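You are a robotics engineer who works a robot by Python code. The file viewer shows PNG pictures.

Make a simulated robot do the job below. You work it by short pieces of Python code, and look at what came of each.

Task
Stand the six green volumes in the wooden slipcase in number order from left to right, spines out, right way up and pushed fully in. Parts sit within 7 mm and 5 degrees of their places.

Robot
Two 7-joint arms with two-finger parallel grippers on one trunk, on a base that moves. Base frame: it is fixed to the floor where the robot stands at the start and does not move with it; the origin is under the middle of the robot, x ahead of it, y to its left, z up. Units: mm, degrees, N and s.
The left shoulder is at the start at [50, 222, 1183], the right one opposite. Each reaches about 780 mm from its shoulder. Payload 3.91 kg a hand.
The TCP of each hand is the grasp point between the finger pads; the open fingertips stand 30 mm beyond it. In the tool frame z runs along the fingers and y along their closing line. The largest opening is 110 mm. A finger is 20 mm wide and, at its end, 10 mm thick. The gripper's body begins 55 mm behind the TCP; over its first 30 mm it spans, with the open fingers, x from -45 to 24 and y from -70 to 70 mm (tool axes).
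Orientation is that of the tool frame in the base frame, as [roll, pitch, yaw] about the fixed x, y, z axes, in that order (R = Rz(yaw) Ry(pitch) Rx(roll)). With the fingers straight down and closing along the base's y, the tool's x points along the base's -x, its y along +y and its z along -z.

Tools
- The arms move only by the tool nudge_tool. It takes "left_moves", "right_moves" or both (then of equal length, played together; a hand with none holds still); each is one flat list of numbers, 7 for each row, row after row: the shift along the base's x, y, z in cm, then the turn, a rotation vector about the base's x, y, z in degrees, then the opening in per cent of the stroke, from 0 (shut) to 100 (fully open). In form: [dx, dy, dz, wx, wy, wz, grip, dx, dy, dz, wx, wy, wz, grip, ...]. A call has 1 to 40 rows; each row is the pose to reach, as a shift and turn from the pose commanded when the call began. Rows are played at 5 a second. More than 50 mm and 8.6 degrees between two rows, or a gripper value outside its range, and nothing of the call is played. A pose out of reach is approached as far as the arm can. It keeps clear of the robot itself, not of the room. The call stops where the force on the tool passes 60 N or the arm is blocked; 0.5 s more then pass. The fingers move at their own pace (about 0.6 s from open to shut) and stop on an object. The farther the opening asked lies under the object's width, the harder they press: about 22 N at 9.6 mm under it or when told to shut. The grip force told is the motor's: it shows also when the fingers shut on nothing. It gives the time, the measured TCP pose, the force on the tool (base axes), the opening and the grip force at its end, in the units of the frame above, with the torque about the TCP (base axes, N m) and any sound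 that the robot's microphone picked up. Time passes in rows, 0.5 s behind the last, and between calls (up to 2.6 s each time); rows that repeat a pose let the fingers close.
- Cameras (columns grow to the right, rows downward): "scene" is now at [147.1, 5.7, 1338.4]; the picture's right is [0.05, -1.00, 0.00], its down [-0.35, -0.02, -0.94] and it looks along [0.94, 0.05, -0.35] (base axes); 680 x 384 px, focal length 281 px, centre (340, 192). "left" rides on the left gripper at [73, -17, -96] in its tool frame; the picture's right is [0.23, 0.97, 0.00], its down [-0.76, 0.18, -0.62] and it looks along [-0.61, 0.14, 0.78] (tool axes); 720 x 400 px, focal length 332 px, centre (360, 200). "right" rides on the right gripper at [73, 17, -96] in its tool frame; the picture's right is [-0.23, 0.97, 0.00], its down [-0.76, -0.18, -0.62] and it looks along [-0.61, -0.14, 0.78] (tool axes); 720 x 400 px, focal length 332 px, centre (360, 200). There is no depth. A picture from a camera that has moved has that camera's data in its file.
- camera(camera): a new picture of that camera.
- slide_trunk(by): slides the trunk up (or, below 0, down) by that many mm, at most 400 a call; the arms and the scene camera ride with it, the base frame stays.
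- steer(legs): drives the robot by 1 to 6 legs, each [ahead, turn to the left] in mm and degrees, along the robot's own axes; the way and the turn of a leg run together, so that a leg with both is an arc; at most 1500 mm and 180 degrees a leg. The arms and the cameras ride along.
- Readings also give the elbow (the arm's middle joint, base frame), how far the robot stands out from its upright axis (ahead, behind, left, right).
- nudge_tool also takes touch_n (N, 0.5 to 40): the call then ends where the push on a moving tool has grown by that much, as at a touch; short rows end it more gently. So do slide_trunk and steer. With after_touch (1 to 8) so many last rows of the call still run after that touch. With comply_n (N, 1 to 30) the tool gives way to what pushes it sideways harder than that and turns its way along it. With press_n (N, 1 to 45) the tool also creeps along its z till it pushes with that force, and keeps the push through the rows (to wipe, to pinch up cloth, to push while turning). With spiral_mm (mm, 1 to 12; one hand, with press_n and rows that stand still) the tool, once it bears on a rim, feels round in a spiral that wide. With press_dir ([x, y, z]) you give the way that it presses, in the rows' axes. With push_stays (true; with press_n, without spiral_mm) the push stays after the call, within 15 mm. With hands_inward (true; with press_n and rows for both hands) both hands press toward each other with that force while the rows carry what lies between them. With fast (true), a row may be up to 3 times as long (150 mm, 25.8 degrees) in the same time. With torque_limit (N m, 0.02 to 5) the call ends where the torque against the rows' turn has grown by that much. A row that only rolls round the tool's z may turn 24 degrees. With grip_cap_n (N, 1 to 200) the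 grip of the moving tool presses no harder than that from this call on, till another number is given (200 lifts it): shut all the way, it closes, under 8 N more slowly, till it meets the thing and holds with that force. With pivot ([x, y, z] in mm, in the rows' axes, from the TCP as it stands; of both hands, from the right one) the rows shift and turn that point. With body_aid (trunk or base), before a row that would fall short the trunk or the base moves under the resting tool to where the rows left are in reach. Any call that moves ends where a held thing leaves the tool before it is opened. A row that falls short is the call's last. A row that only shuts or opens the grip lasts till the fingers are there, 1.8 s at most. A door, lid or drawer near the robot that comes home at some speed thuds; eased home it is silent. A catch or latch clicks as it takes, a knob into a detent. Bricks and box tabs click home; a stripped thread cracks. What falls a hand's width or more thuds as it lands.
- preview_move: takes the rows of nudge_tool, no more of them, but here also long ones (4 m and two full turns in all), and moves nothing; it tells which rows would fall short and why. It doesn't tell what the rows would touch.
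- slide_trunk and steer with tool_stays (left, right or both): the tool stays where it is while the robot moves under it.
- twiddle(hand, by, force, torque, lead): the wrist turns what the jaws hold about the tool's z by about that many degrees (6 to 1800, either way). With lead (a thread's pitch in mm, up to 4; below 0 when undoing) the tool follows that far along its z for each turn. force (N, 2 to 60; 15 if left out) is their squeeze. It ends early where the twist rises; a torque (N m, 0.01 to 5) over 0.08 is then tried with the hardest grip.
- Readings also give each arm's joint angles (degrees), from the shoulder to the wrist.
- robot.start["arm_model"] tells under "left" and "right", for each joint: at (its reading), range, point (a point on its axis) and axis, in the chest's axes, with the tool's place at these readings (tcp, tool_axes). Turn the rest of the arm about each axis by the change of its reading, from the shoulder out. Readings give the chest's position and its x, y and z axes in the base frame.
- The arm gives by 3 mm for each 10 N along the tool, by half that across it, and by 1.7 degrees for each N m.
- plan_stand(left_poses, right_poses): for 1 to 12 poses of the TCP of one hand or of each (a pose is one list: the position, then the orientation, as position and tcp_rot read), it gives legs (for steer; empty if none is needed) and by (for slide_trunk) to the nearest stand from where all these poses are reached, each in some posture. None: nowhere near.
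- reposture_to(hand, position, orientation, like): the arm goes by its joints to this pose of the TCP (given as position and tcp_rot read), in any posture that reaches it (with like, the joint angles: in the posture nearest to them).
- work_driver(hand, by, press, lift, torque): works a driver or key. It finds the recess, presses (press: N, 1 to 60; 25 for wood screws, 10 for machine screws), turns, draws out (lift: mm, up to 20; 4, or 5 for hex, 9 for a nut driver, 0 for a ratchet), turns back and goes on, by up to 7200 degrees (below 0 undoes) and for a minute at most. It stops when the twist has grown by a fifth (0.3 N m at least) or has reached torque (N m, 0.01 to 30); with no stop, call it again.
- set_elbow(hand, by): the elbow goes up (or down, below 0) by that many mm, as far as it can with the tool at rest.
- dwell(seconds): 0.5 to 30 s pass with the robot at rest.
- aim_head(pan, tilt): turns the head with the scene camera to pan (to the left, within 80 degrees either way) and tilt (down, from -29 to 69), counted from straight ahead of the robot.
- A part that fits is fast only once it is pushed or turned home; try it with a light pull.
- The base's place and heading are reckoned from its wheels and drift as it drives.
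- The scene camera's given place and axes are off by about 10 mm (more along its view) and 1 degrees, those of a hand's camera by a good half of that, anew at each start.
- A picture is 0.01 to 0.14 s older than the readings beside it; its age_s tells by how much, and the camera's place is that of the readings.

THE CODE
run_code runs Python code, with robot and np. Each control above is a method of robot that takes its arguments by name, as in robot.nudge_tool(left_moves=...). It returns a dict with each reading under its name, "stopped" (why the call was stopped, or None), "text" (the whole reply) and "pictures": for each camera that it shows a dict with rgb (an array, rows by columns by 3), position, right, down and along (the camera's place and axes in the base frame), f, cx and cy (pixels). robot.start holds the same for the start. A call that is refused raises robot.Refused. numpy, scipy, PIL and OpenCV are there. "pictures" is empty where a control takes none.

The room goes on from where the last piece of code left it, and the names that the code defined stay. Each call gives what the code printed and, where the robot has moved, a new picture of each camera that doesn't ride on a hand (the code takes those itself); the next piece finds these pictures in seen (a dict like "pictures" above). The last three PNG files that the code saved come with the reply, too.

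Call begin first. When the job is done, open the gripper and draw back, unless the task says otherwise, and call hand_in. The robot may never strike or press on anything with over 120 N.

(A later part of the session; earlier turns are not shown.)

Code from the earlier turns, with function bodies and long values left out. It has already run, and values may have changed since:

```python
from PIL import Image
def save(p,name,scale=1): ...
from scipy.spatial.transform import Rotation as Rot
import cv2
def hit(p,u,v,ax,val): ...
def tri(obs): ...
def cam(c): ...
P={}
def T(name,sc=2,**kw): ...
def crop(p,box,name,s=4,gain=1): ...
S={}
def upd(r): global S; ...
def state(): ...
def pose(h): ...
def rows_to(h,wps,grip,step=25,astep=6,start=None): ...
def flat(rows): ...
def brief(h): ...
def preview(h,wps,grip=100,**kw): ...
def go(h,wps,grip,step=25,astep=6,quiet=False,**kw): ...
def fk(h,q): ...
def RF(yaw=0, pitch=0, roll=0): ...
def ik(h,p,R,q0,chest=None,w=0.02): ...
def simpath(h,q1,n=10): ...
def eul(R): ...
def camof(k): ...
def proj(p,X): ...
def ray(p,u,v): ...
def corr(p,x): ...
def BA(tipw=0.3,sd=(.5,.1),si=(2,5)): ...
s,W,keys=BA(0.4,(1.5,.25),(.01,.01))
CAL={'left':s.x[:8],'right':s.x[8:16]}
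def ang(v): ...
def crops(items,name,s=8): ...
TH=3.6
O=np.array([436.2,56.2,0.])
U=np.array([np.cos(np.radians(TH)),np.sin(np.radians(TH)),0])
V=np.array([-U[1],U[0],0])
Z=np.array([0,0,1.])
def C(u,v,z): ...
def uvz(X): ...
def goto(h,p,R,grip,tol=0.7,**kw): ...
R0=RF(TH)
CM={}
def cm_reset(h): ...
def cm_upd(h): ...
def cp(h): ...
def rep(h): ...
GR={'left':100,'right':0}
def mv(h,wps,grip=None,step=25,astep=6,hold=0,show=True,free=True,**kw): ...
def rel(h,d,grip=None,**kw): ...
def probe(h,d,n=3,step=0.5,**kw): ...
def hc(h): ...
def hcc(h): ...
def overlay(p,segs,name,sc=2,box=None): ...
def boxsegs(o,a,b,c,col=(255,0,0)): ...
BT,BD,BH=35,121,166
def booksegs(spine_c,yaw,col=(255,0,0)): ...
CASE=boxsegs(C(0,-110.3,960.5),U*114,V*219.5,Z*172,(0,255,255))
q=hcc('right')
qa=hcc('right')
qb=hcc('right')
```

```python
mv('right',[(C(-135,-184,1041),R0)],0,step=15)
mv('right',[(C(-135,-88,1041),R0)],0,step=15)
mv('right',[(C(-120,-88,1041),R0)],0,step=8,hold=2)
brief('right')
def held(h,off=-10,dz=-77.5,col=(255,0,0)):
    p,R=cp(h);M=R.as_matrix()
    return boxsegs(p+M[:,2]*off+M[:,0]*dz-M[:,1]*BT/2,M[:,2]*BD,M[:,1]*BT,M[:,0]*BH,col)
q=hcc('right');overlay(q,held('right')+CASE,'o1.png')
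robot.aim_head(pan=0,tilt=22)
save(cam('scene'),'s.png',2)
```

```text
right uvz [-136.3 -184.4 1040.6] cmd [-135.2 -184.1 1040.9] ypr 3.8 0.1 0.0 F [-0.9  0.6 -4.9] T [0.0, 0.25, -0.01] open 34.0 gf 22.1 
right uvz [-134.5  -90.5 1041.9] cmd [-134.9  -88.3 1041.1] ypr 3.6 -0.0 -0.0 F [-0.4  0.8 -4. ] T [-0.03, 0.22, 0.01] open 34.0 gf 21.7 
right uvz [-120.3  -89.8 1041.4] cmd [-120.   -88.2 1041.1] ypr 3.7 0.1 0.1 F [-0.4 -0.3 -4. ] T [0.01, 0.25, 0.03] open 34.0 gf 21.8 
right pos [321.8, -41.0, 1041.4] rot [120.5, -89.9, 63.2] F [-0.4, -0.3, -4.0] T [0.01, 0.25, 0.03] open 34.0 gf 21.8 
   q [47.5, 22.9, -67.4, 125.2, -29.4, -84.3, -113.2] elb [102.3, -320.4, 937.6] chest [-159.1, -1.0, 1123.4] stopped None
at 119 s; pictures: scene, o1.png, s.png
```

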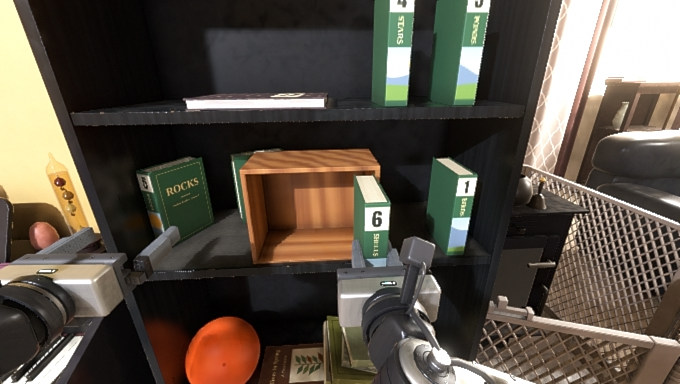

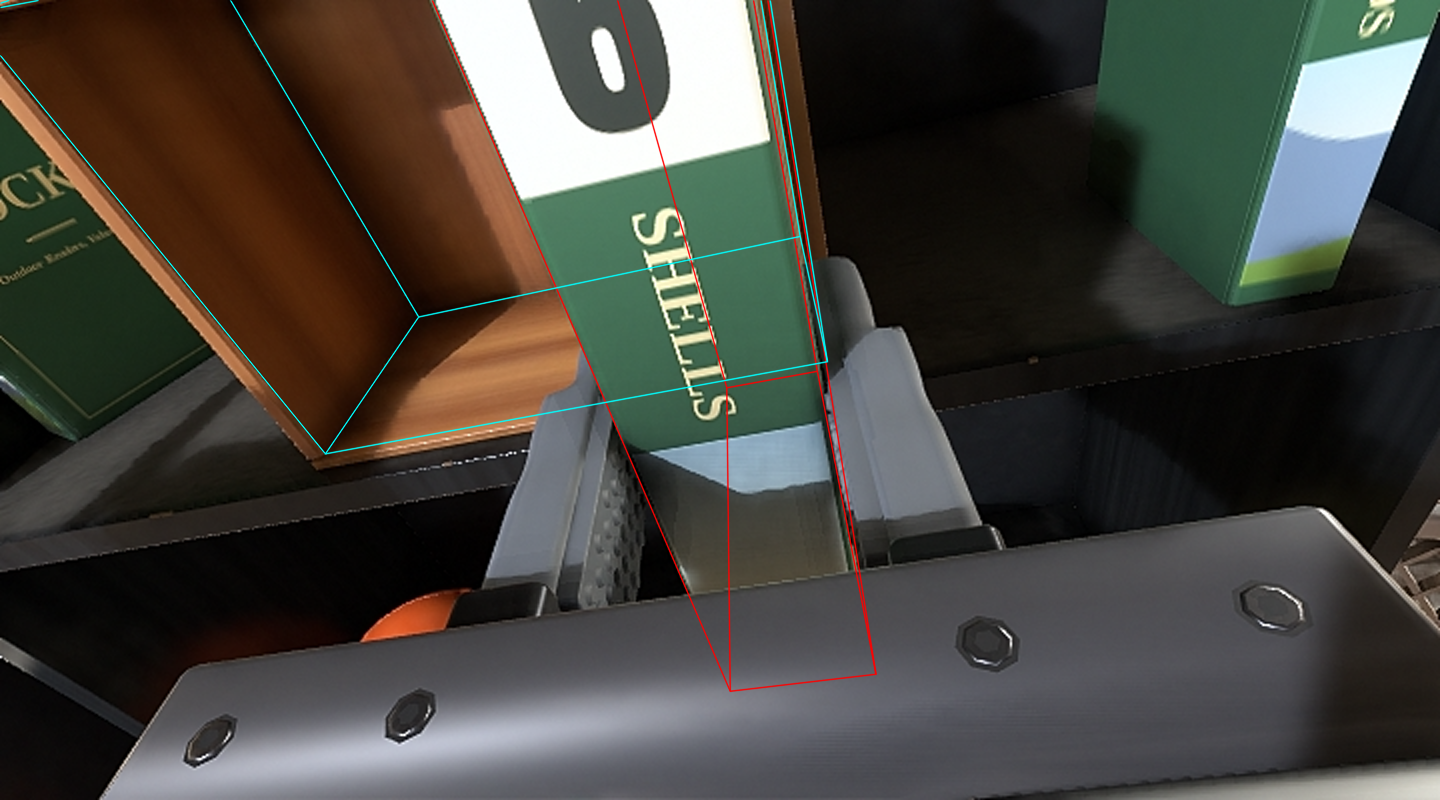

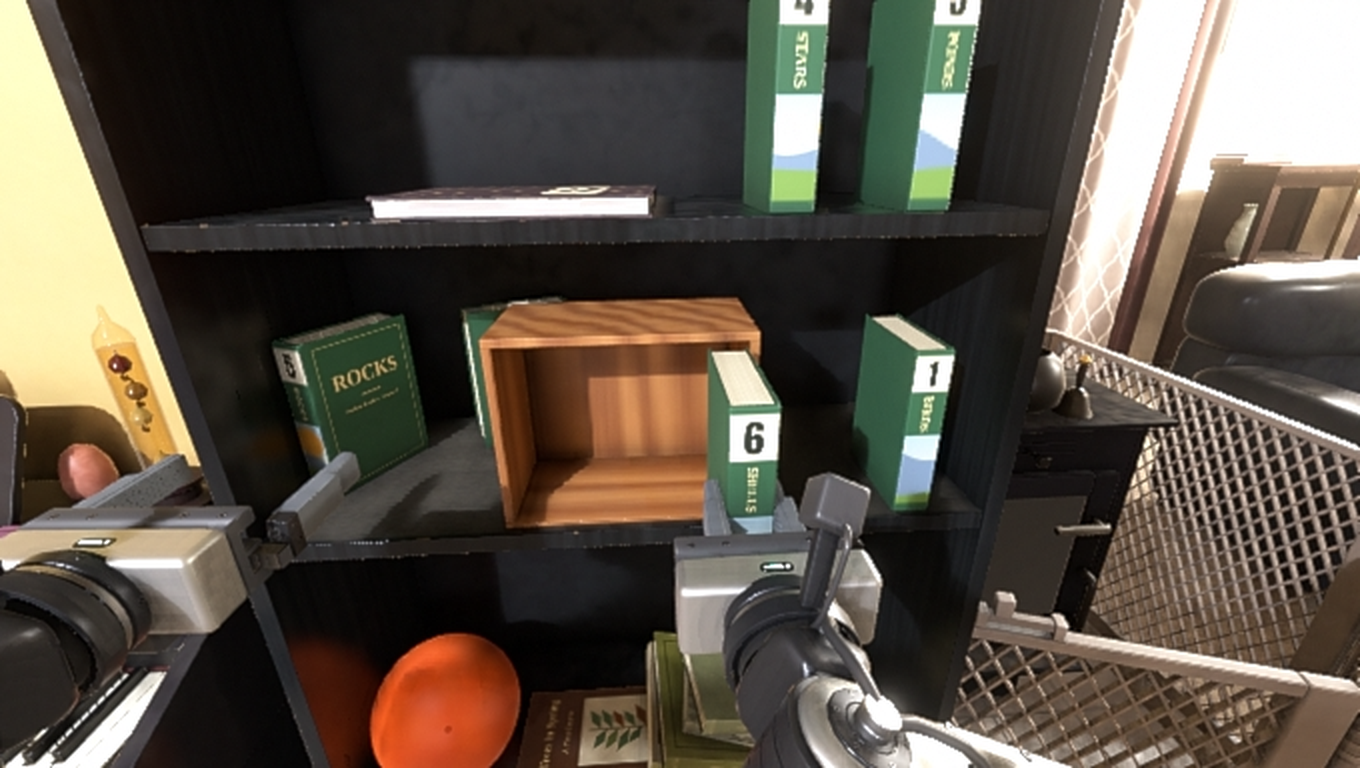

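```python
r=mv('right',[(C(-95,-88,1041),R0)],0,step=1.5,touch_n=4)
if not r['stopped']:
    r=mv('right',[(C(-35,-88,1041),R0)],0,step=3,touch_n=4)
q=hcc('right');overlay(q,held('right')+CASE,'o1.png')
```

```text
right uvz [ -93.9  -87.7 1041. ] cmd [ -94.9  -88.  1041. ] ypr 3.9 0.0 0.1 F [-0.1  0.3 -4.2] T [-0.03, 0.21, 0.0] open 34.0 gf 21.9 
right uvz [ -35.6  -87.2 1042.1] cmd [ -35.1  -87.9 1041.1] ypr 3.8 0.1 0.1 F [-0.  -0.4 -5.6] T [0.0, 0.22, -0.07] open 34.0 gf 22.1
at 127 s; pictures: scene, o1.png
```

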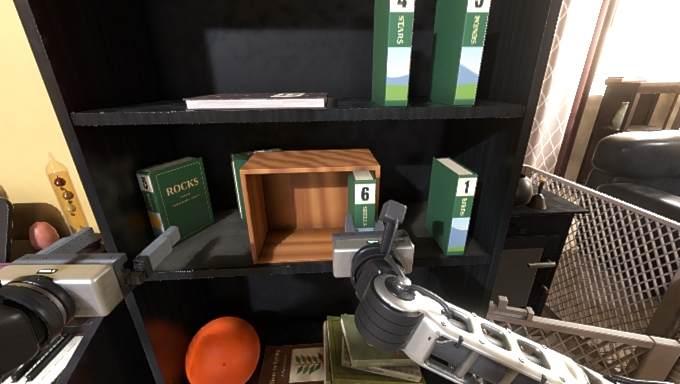

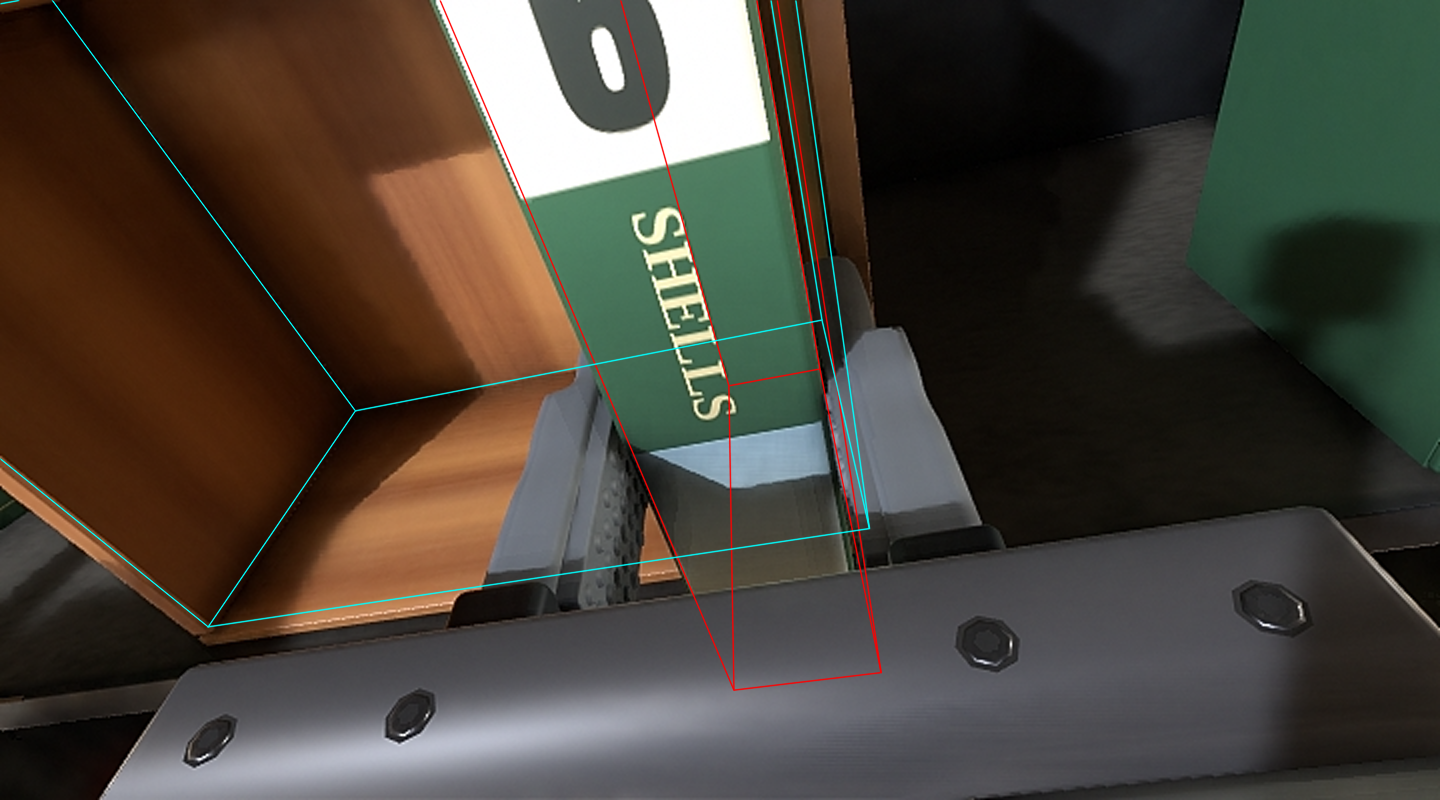

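```python
probe('right',-12*V,n=3)
rel('right',0.5*V,hold=1,free=False)
probe('right',[0,0,-8],n=3,step=0.4)
rel('right',[0,0,0],hold=3,free=False)
q=hcc('right');overlay(q,held('right')+CASE,'o1.png')
```

```text
right uvz [ -34.7  -93.1 1041. ] cmd [ -35.1  -93.1 1041.1] ypr 3.9 0.0 0.0 F [-0.7  0.2 -4.7] T [-0.01, 0.23, 0.05] open 34.0 gf 22.3 STOP
  >> ["stopped in row 17 (right hand): the force on the tool changed by as much as was asked; the commanded pose now lies on the row's line, as far along as the tool got"]
right uvz [ -34.6  -93.1 1040.8] cmd [ -35.1  -92.6 1041.1] ypr 3.8 -0.0 0.0 F [ 0.1  1.  -3.6] T [0.04, 0.18, 0.02] open 34.0 gf 21.8 
right uvz [ -34.8  -94.4 1038.9] cmd [ -35.1  -92.6 1038.9] ypr 3.9 -0.3 0.0 F [ 0.9  0.6 -3. ] T [0.03, -0.02, 0.0] open 34.0 gf 22.0 STOP
  >> ["stopped in row 12 (right hand): the force on the tool changed by as much as was asked; the commanded pose now lies on the row's line, as far along as the tool got"]
right uvz [ -34.7  -94.4 1039. ] cmd [ -35.1  -92.6 1038.9] ypr 3.7 -0.3 0.0 F [-0.3  0.  -3.5] T [0.06, 0.06, 0.0] open 34.0 gf 22.1
at 135 s; pictures: scene, o1.png
```

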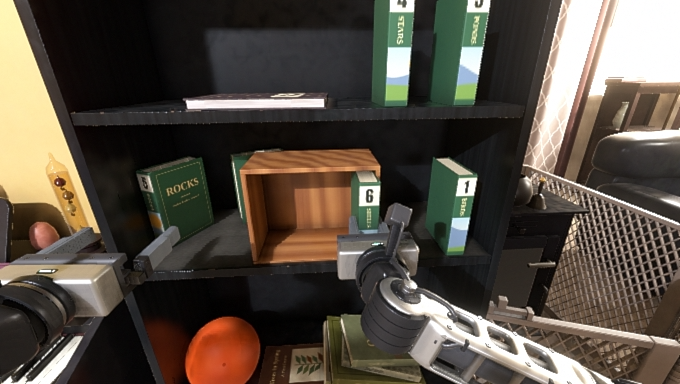

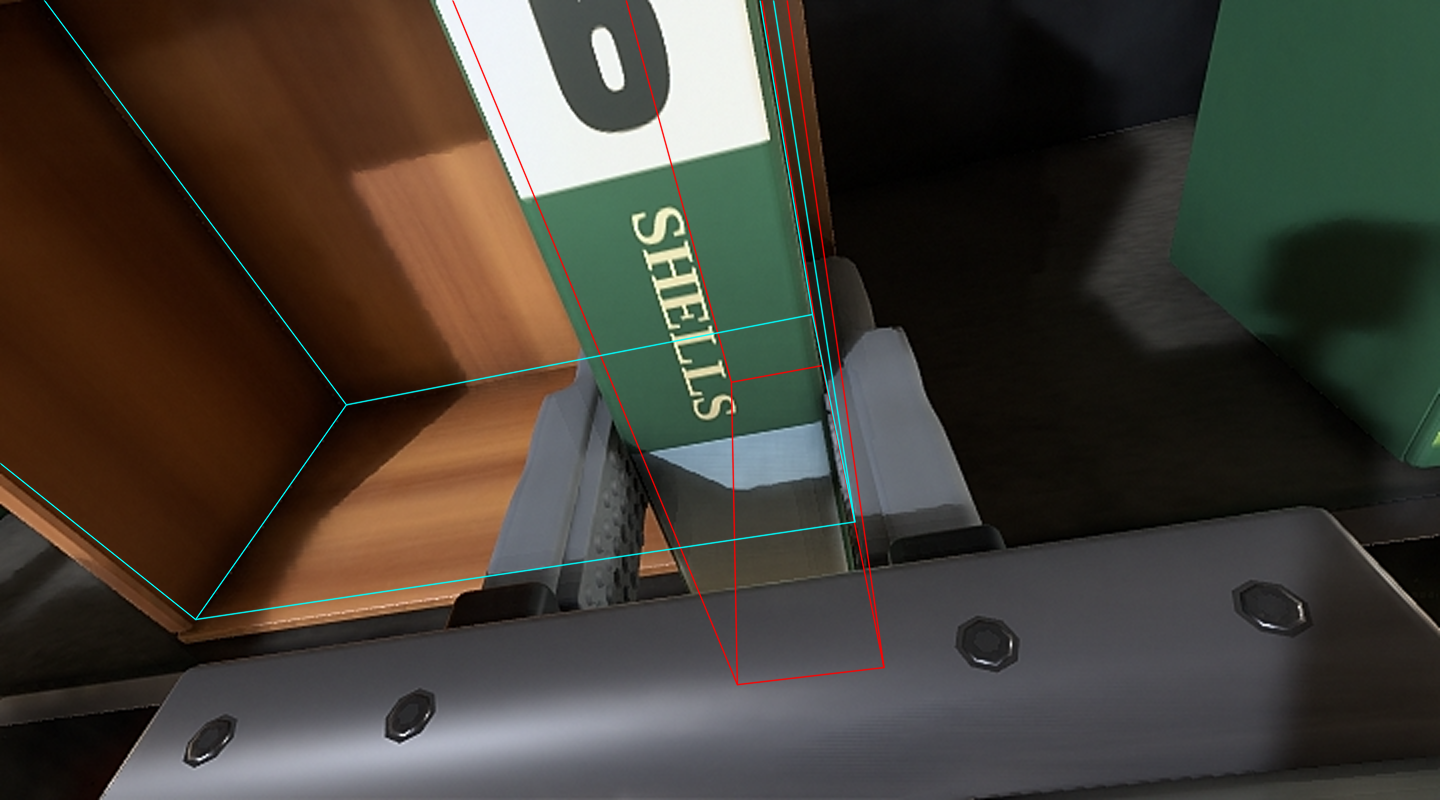

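```python
def cam(c):
    r=robot.camera(camera=c); upd(r); return r['pictures'][c]
rel('right',[0,0,-0.7],hold=1,free=False)
rel('right',[0,0,0],45,hold=4)
rel('right',-52*U,step=10)
p=uvz(cp('right')[0])
mv('right',[(C(p[0],-93,1020),R0)],0,hold=4)
q=hcc('right');overlay(q,CASE,'o1.png')
r=mv('right',[(C(-45,-93,1020),R0)],0,step=3,touch_n=8)
r=mv('right',[(C(-22,-93,1020),R0)],0,step=0.8,touch_n=6,free=False)
q=hcc('right');overlay(q,CASE,'o2.png')
```

```text
right uvz [ -34.7  -94.  1038.9] cmd [ -35.1  -92.6 1038.2] ypr 3.4 -0.4 0.1 F [-1.9 -1.  -1.5] T [-0.02, 0.05, -0.07] open 34.0 gf 21.8 
right uvz [ -36.5  -93.6 1038.1] cmd [ -35.3  -93.3 1038.1] ypr 3.8 0.3 0.1 F [ 0.7 -0.  -0.7] T [0.01, -0.01, -0.01] open 49.8 gf 0.0 
right uvz [ -87.9  -94.1 1037.6] cmd [ -87.4  -93.6 1037.9] ypr 3.5 0.2 0.1 F [0.  0.4 0.2] T [0.0, 0.02, -0.02] open 49.8 gf 0.0 
right uvz [ -88.7  -94.4 1020.4] cmd [ -87.5  -93.4 1020.1] ypr 3.7 -0.1 0.1 F [-0.2 -0.3 -0.3] T [-0.02, 0.01, 0.01] open 0.0 gf 17.4 
right uvz [ -46.5  -91.8 1018.6] cmd [ -45.2  -92.7 1019.7] ypr 3.7 -0.0 0.0 F [-1.1 -0.1  1. ] T [0.01, 0.02, -0.01] open 0.0 gf 17.4 
right uvz [ -38.   -92.8 1019.2] cmd [ -38.   -92.8 1019.8] ypr 3.6 -0.2 0.1 F [ 0.   0.1 -0.3] T [0.01, -0.02, 0.01] open 0.0 gf 17.1 STOP
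  >> ["stopped in row 14 (right hand): the force on the tool changed by as much as was asked; the commanded pose now lies on the row's line, as far along as the tool got"]
at 147 s; pictures: scene, o1.png, o2.png
```

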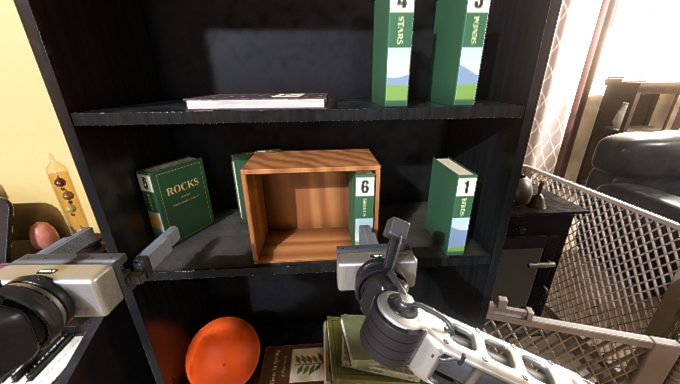

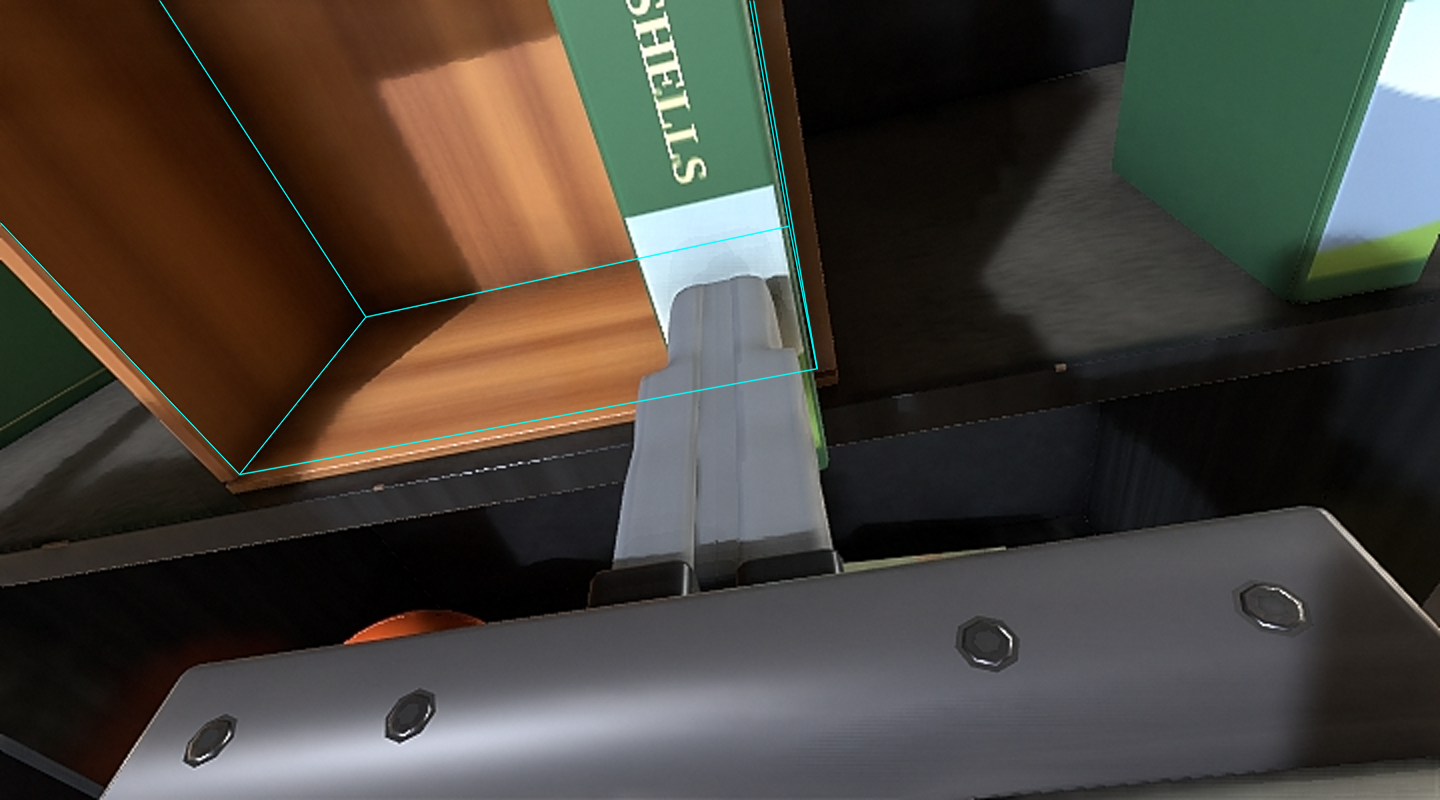

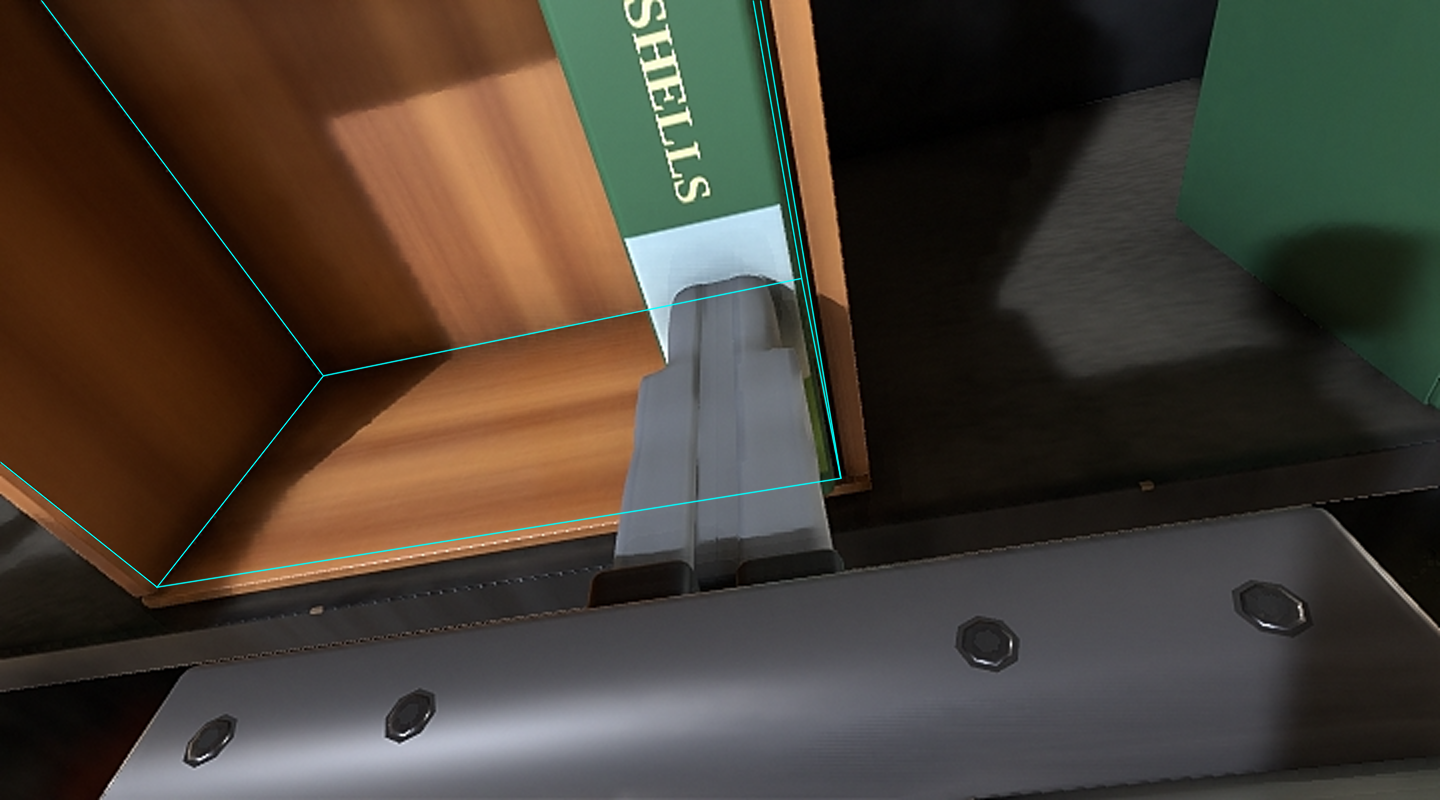

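```python
rel('right',-60*U,step=15)
mv('right',[(C(-110,-110,1040),RF(TH,-12))],100,hold=3)
q=hcc('right');P['r6']=q;overlay(q,CASE,'o1.png')
mv('right',[(C(-130,-260,1040),R0)],100)
for n in ['b5BR','b5fB','b5fT','b5fTL','b5TL','b2nB','b2lB','cBbL']: print(n,uvz(W[n]))
mv('left',[(C(-70,310,1050),RF(TH,-8))],100,hold=2)
P['l4']=hcc('left');save(P['l4'],'l4.png',2)
mv('left',[(C(-30,250,1030),RF(TH+10,0))],100,hold=2)
P['l5']=hcc('left');save(P['l5'],'l5.png',2)
brief('left')
```

```text
right uvz [ -96.1  -94.  1019.9] cmd [ -96.7  -93.  1019.8] ypr 3.7 -0.1 0.1 F [-0.4 -0.2 -0.4] T [-0.02, 0.02, -0.03] open 0.0 gf 17.1 
right uvz [-110.2 -110.3 1039.3] cmd [-110.1 -110.1 1039.9] ypr 3.7 -12.1 0.0 F [-0.6  0.  -1. ] T [0.0, 0.01, 0.01] open 110.0 gf 0.1 
right uvz [-129.6 -259.6 1040. ] cmd [-129.9 -259.9 1040. ] ypr 3.8 -0.3 -0.4 F [ 0.   0.6 -0.1] T [-0.01, 0.03, -0.01] open 110.0 gf 0.0 
b5BR [ 64.  303.9 953.4]
b5fB [173.8 249.2 953.1]
b5fT [ 170.9  249.9 1119.3]
b5fTL [ 187.7  282.3 1119.3]
b5TL [  79.9  336.5 1118.3]
b2nB [165.4 179.7 952.8]
b2lB [198.1 194.6 953.5]
cBbL [122.  117.3 953.5]
left uvz [ -69.4  309.  1048.2] cmd [ -69.7  309.5 1049.1] ypr 3.5 -7.7 0.1 F [ 0.1 -0.  -0.4] T [-0.01, 0.0, -0.02] open 110.0 gf 0.0 
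left uvz [ -29.4  248.8 1029. ] cmd [ -29.8  249.6 1029.7] ypr 13.8 -0.2 -0.1 F [-0.5  0.2 -0.1] T [-0.01, 0.02, -0.01] open 110.0 gf 0.1 
left pos [391.2, 302.7, 1029.0] rot [-23.9, -89.8, -142.3] F [-0.5, 0.2, -0.1] T [-0.01, 0.02, -0.01] open 110.0 gf 0.1 
   q [50.1, 61.7, -62.4, 118.8, -19.4, -66.1, -91.2] elb [16.7, 473.9, 1033.7] chest [-160.3, -1.4, 1123.5] stopped None
at 154 s; pictures: scene, o1.png, l4.png, l5.png
```

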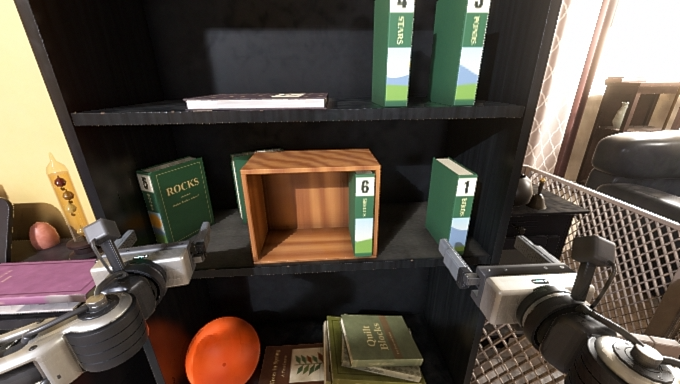

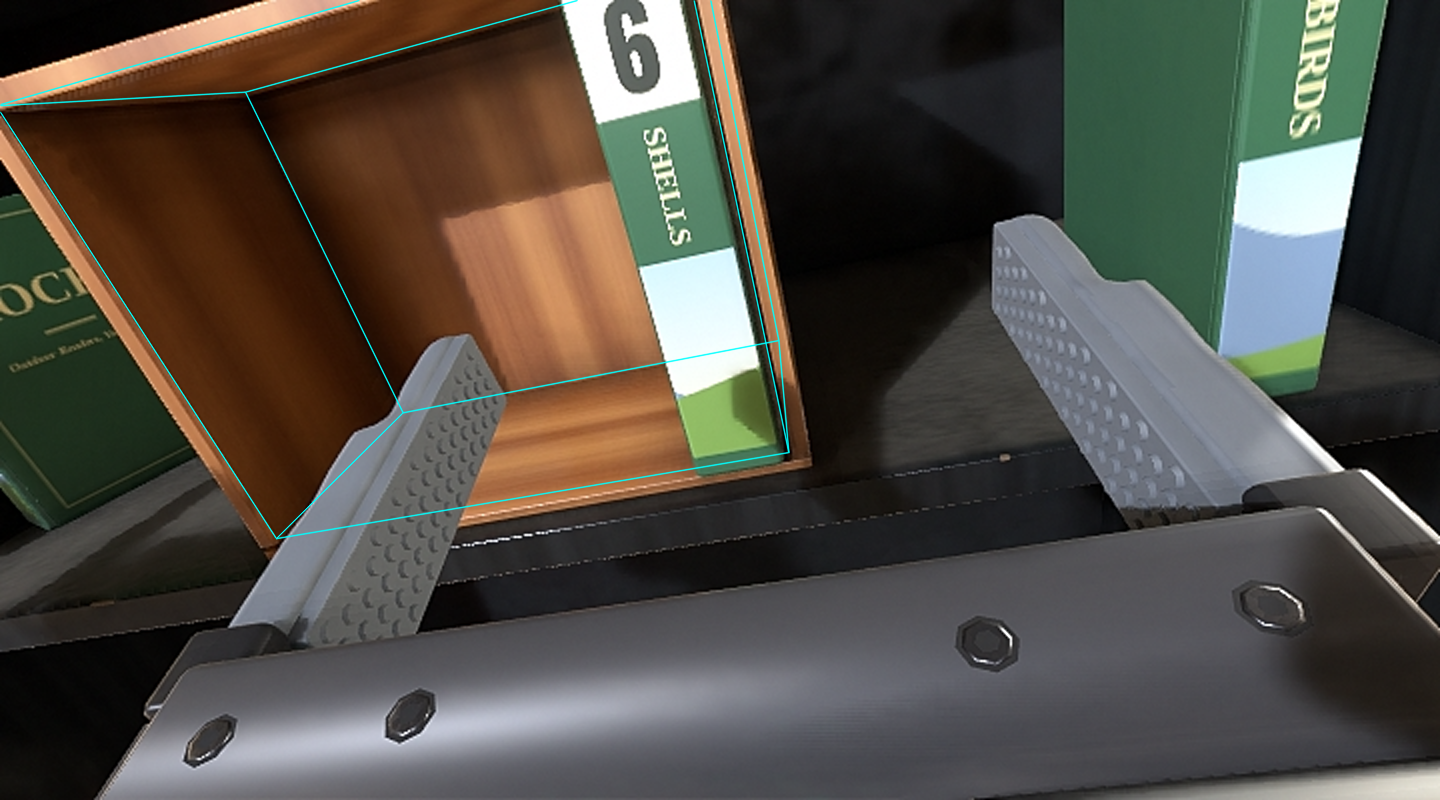

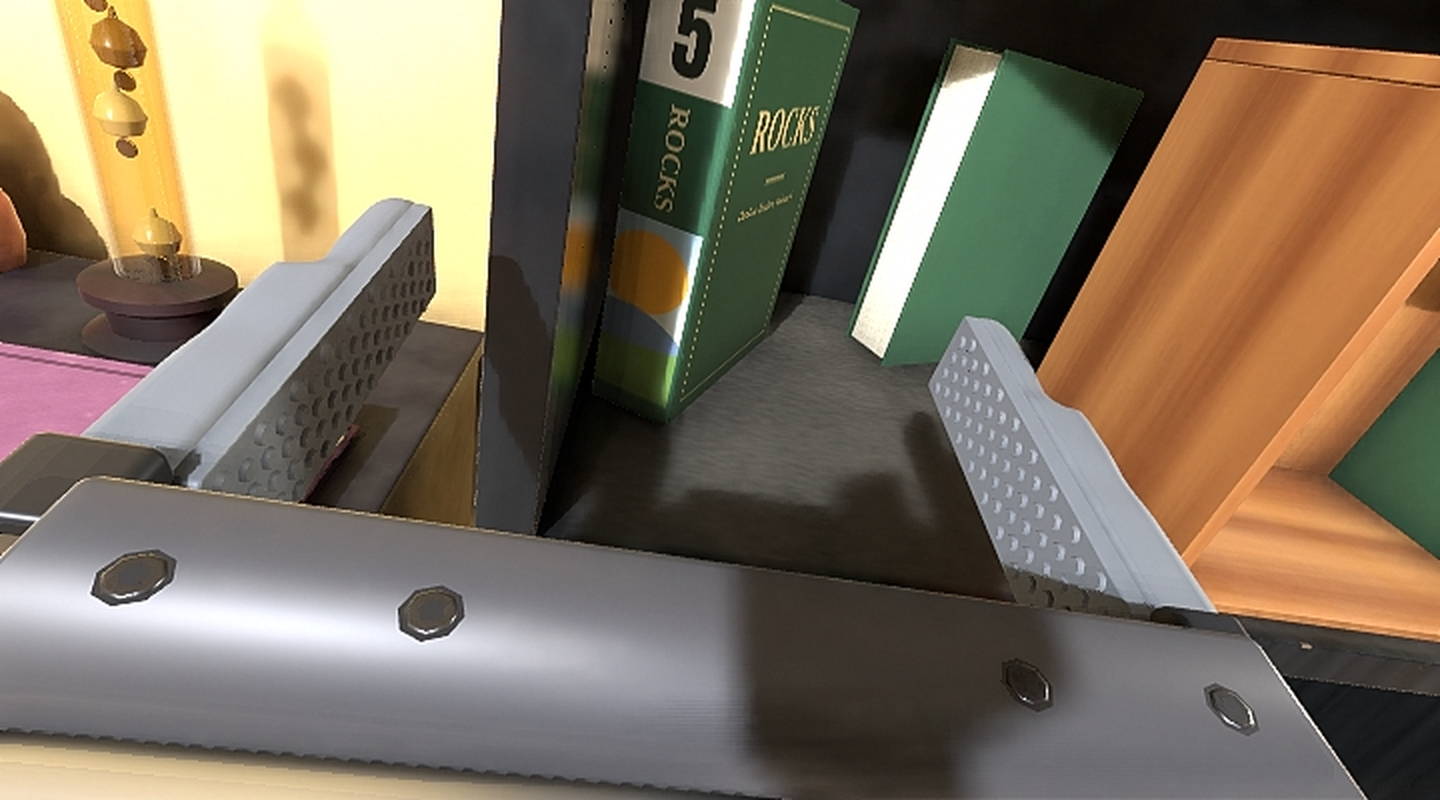

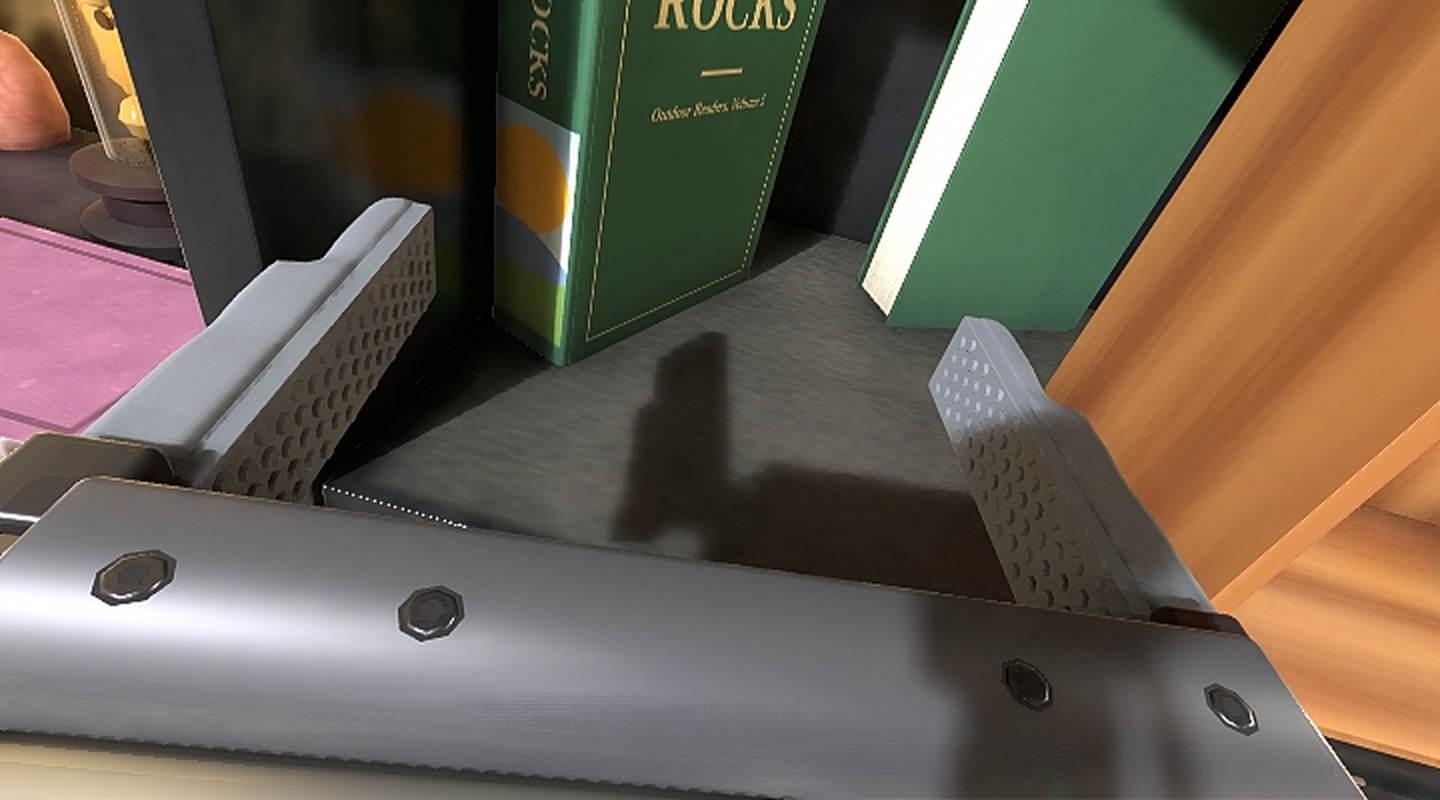

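```python
def H(q,u,v,z=952.3): return uvz(hit(q,u/2,v/2,2,z))
q=P['l5']
for n,uv in dict(b5R=(562,366),b5L=(493,318),b5f=(750,276),shelfcorner=(322,485),wall=(415,384),b2n=(886,327),b2l=(860,287),b2f=(1075,331),back=(820,233)).items(): print(n,H(q,*uv))
q=P['l4']
for n,uv in dict(b5R=(668,423),b5L=(592,391),b5f=(770,334),b2n=(883,366),b2l=(849,335),back=(820,296)).items(): print(n,H(q,*uv))
def Hu(q,a,b,u):
    o,d=ray(q,a/2,b/2);t=(u-(o-O)@U)/(d@U);return uvz(o+t*d)
print('wall front edge',Hu(q,537,533,-16),Hu(q,590,10,-16),uvz(q['position']))
crops([(P['l5'],(220,170),(160,160)),],'c1.png',5)
a=np.clip((P['l4']['rgb']/255.)**0.5*255,0,255).astype(np.uint8);Image.fromarray(a).crop((230,100,400,280)).resize((850,900),Image.BICUBIC).save('c2.png')
q=P['r6'];print('b6',Hu(q,697,476,-8),Hu(q,783,461,-8),Hu(q,597,124,-8),Hu(q,698,98,-8),'wall',Hu(q,793,460,1),Hu(q,712,70,1))
```

```text
b5R [ 66.5 305.  952.3]
b5L [ 83.  338.4 952.3]
b5f [177.  249.3 952.3]
shelfcorner [-11.7 342.8 952.3]
wall [ 36.  343.3 952.3]
b2n [165.3 179.8 952.3]
b2l [200.1 192.7 952.3]
b2f [222.7  69.8 952.3]
back [255.8 217.2 952.3]
b5R [ 67.4 303.1 952.3]
b5L [ 82.7 337.5 952.3]
b5f [180.7 246.2 952.3]
b2n [166.2 179.5 952.3]
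b2l [202.4 192.7 952.3]
back [262.2 201.4 952.3]
wall front edge [-16.  342.4 958.4] [ -16.   343.6 1100.2] [-172.   323.7 1106.2]
b6 [ -8.  -75.5 961.9] [  -8.  -108.   962.2] [  -8.   -75.6 1086.5] [  -8.  -106.1 1086.8] wall [   1.  -111.2  956.3] [   1.  -111.2 1092.9]
at 154 s; pictures: c1.png, c2.png
```

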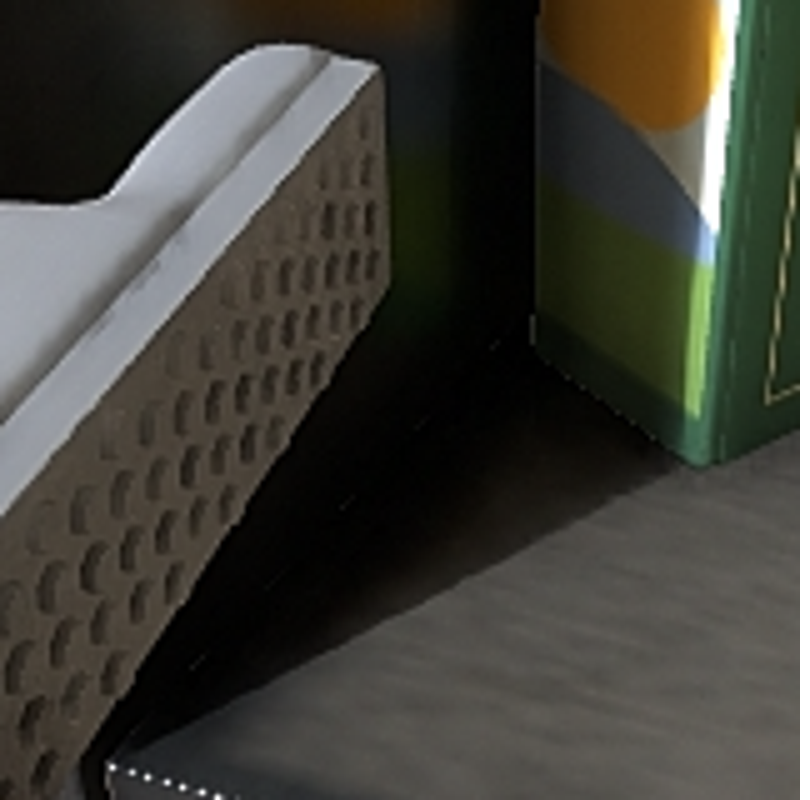

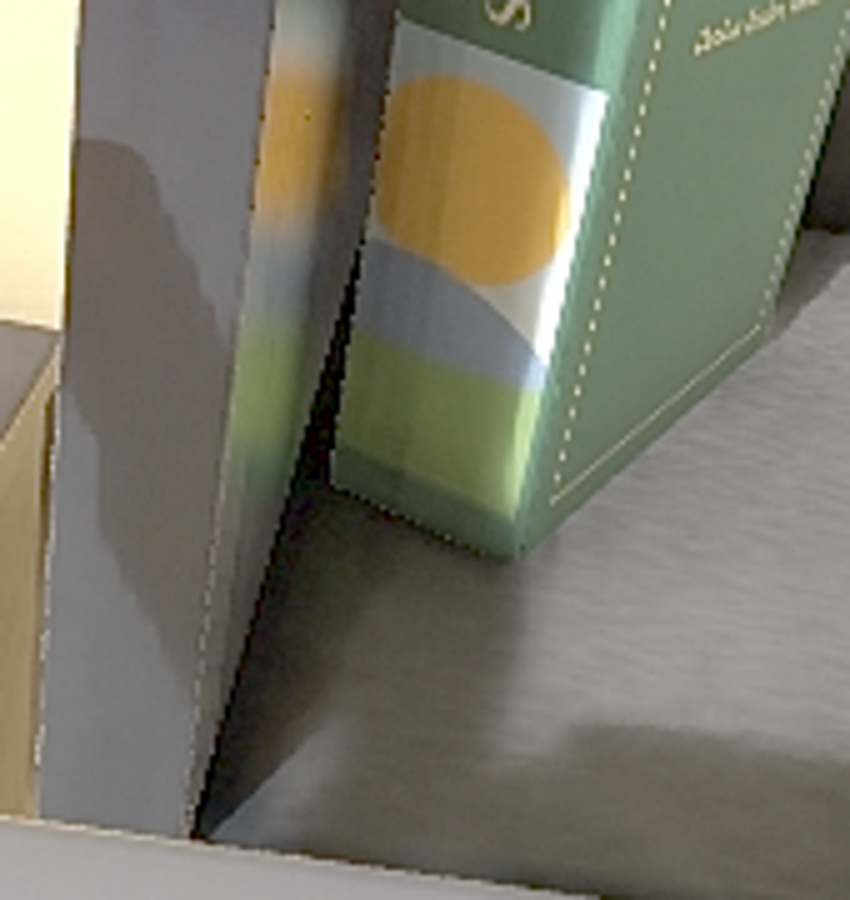

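```python
def tipgoal(u,v,z,R,side=-1,op=110):
    # TCP for which the inner tip edge of a finger (side -1: left finger) lies over (u,v); z is the TCP's height
    p=C(u,v,0)-R.apply([0,side*op/2,30]);p[2]=z;return p
def D(a): return U*np.cos(np.radians(a))+V*np.sin(np.radians(a))
Rp=RF(TH+6,8)
mv('left',[(tipgoal(20,318,1010,Rp),Rp)],100,step=15)
mv('left',[(tipgoal(60,320,1000,Rp),Rp)],100,step=5,touch_n=4)
q=hcc('left');save(q,'o1.png',2)
mv('left',[(tipgoal(74,319,1000,Rp),Rp)],100,step=2,touch_n=5)
r=rel('left',32*D(-45),step=2,touch_n=6)
rel('left',-12*U,step=6)
q=hcc('left');P['l6']=q;save(q,'o2.png',2)
```

```text
left uvz [  -3.5  259.7 1012.2] cmd [  -3.7  260.1 1010.6] ypr 9.9 7.9 -0.1 F [ 0.6 -0.   0. ] T [0.0, 0.0, -0.06] open 110.0 gf 0.0 
left uvz [  37.1  262.5 1000.5] cmd [  36.4  262.3 1000.1] ypr 9.2 7.8 -0.1 F [-0.4  1.   0.3] T [-0.01, -0.01, 0.02] open 110.0 gf 0.1 
left uvz [  49.5  262.3 1000. ] cmd [  50.1  261.4 1000. ] ypr 9.7 7.8 -0.1 F [-2.6  0.2 -1.1] T [-0.02, 0.01, 0.13] open 110.0 gf 0.1 
left uvz [  72.7  239.7 1000.6] cmd [  72.7  238.9 1000.1] ypr 9.6 7.9 -0.1 F [-1.7  0.7  0.5] T [0.08, -0.08, 0.15] open 110.0 gf 0.2 
left uvz [ 60.8 239.8 999.2] cmd [  60.7  239.1 1000. ] ypr 9.4 7.9 -0.1 F [ 0.2 -0.3 -0.6] T [0.03, 0.01, -0.02] open 110.0 gf 0.1
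at 164 s; pictures: scene, o1.png, o2.png
```

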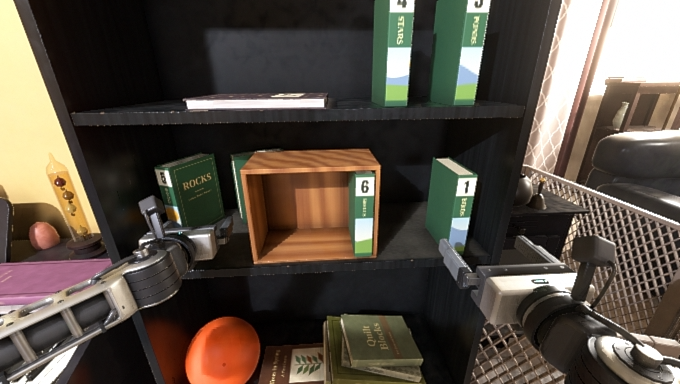

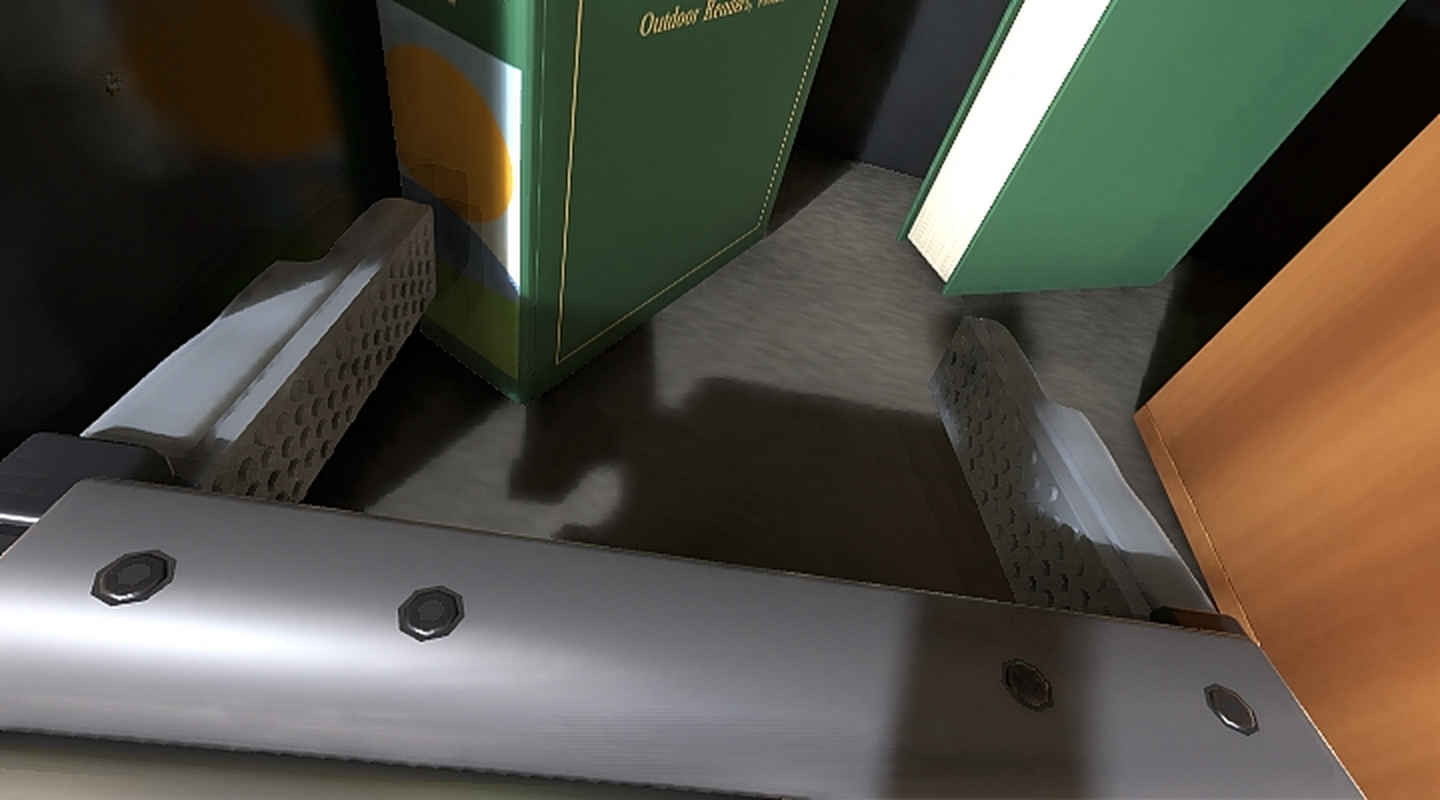

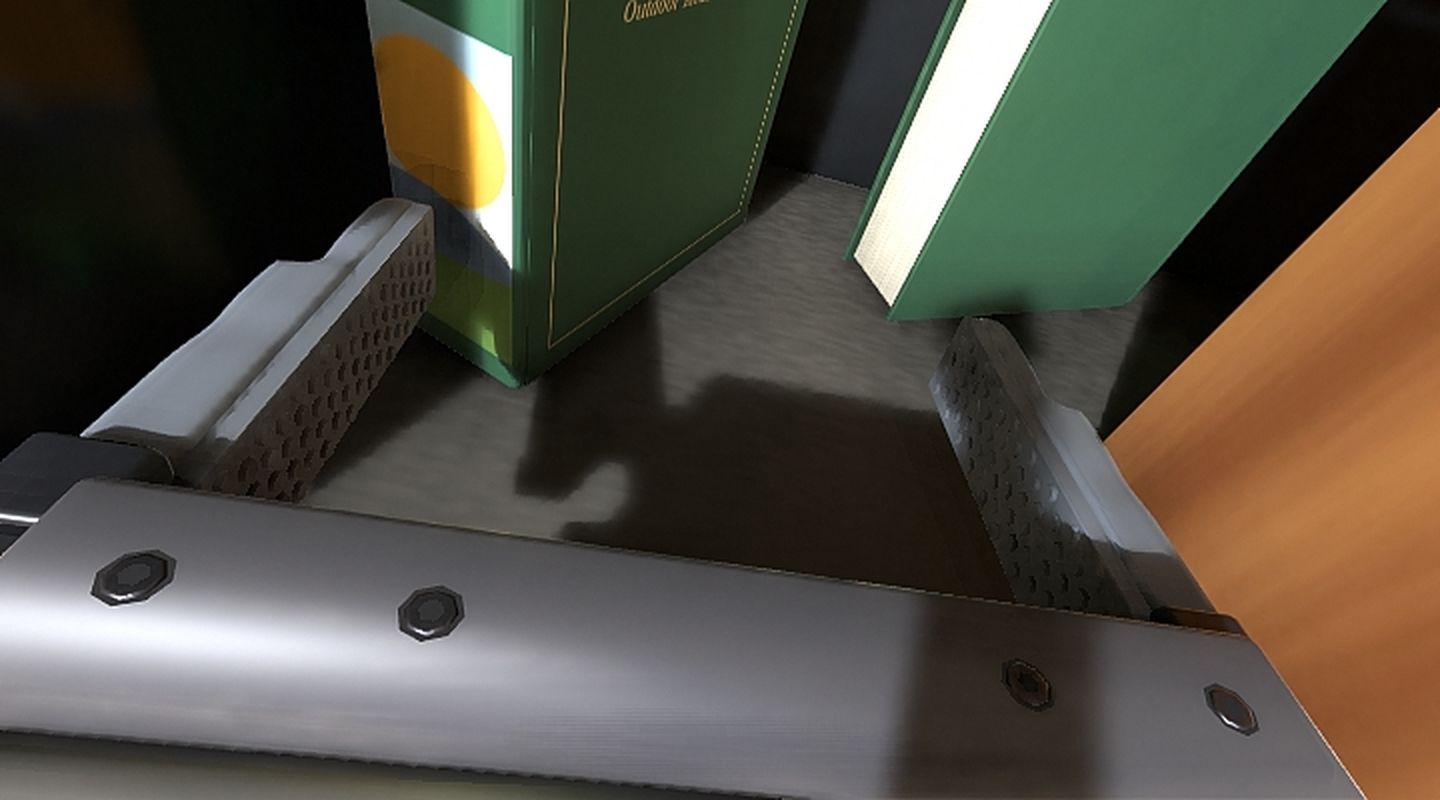

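```python
q=P['l6']
a=H(q,520,390);b=H(q,745,222);print(a,b,ang(b-a),np.linalg.norm(b-a))
t=(b-a)/np.linalg.norm(b-a);n=np.array([-t[1],t[0],0]);print('left corner',a+36*n,'far left',b+36*n)
print('b2',H(q,888,321),H(q,845,258),H(q,1130,303))
```

```text
[ 94.4 282.6 952.3] [203.9 234.2 952.3] -23.85127538127765 119.72770990851001
left corner [109.  315.5 952.3] far left [218.5 267.1 952.3]
b2 [165.7 179.2 952.3] [197.8 194.6 952.3] [222.3  70.9 952.3]
at 164 s; pictures: none, as the robot has not moved
```

```python
mv('left',[(tipgoal(85,323,1000,Rp),Rp)],100,step=5,touch_n=4)
r=mv('left',[(tipgoal(130,323.5,1000,Rp),Rp)],100,step=3,touch_n=4)
q=hcc('left');save(q,'o1.png',2)
if not r['stopped']:
    r=rel('left',-25*V,step=2,touch_n=5)
q=hcc('left');P['l7']=q;save(q,'o2.png',2)
```

```text
left uvz [  62.9  265.3 1001.5] cmd [  61.5  265.2 1000.2] ypr 9.4 7.8 -0.1 F [-0.  -0.2 -0.8] T [0.02, 0.01, -0.01] open 110.0 gf 0.0 
left uvz [107.7 264.8 999.9] cmd [ 106.4  265.6 1000. ] ypr 9.4 7.8 -0.1 F [-0.2  1.5 -0.6] T [0.01, 0.0, 0.02] open 110.0 gf 0.1 
left uvz [106.1 241.6 999.3] cmd [106.4 240.7 999.9] ypr 9.4 7.8 -0.1 F [-0.2  0.8  0.9] T [0.01, -0.04, 0.02] open 110.0 gf 0.0
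at 172 s; pictures: scene, o1.png, o2.png
```

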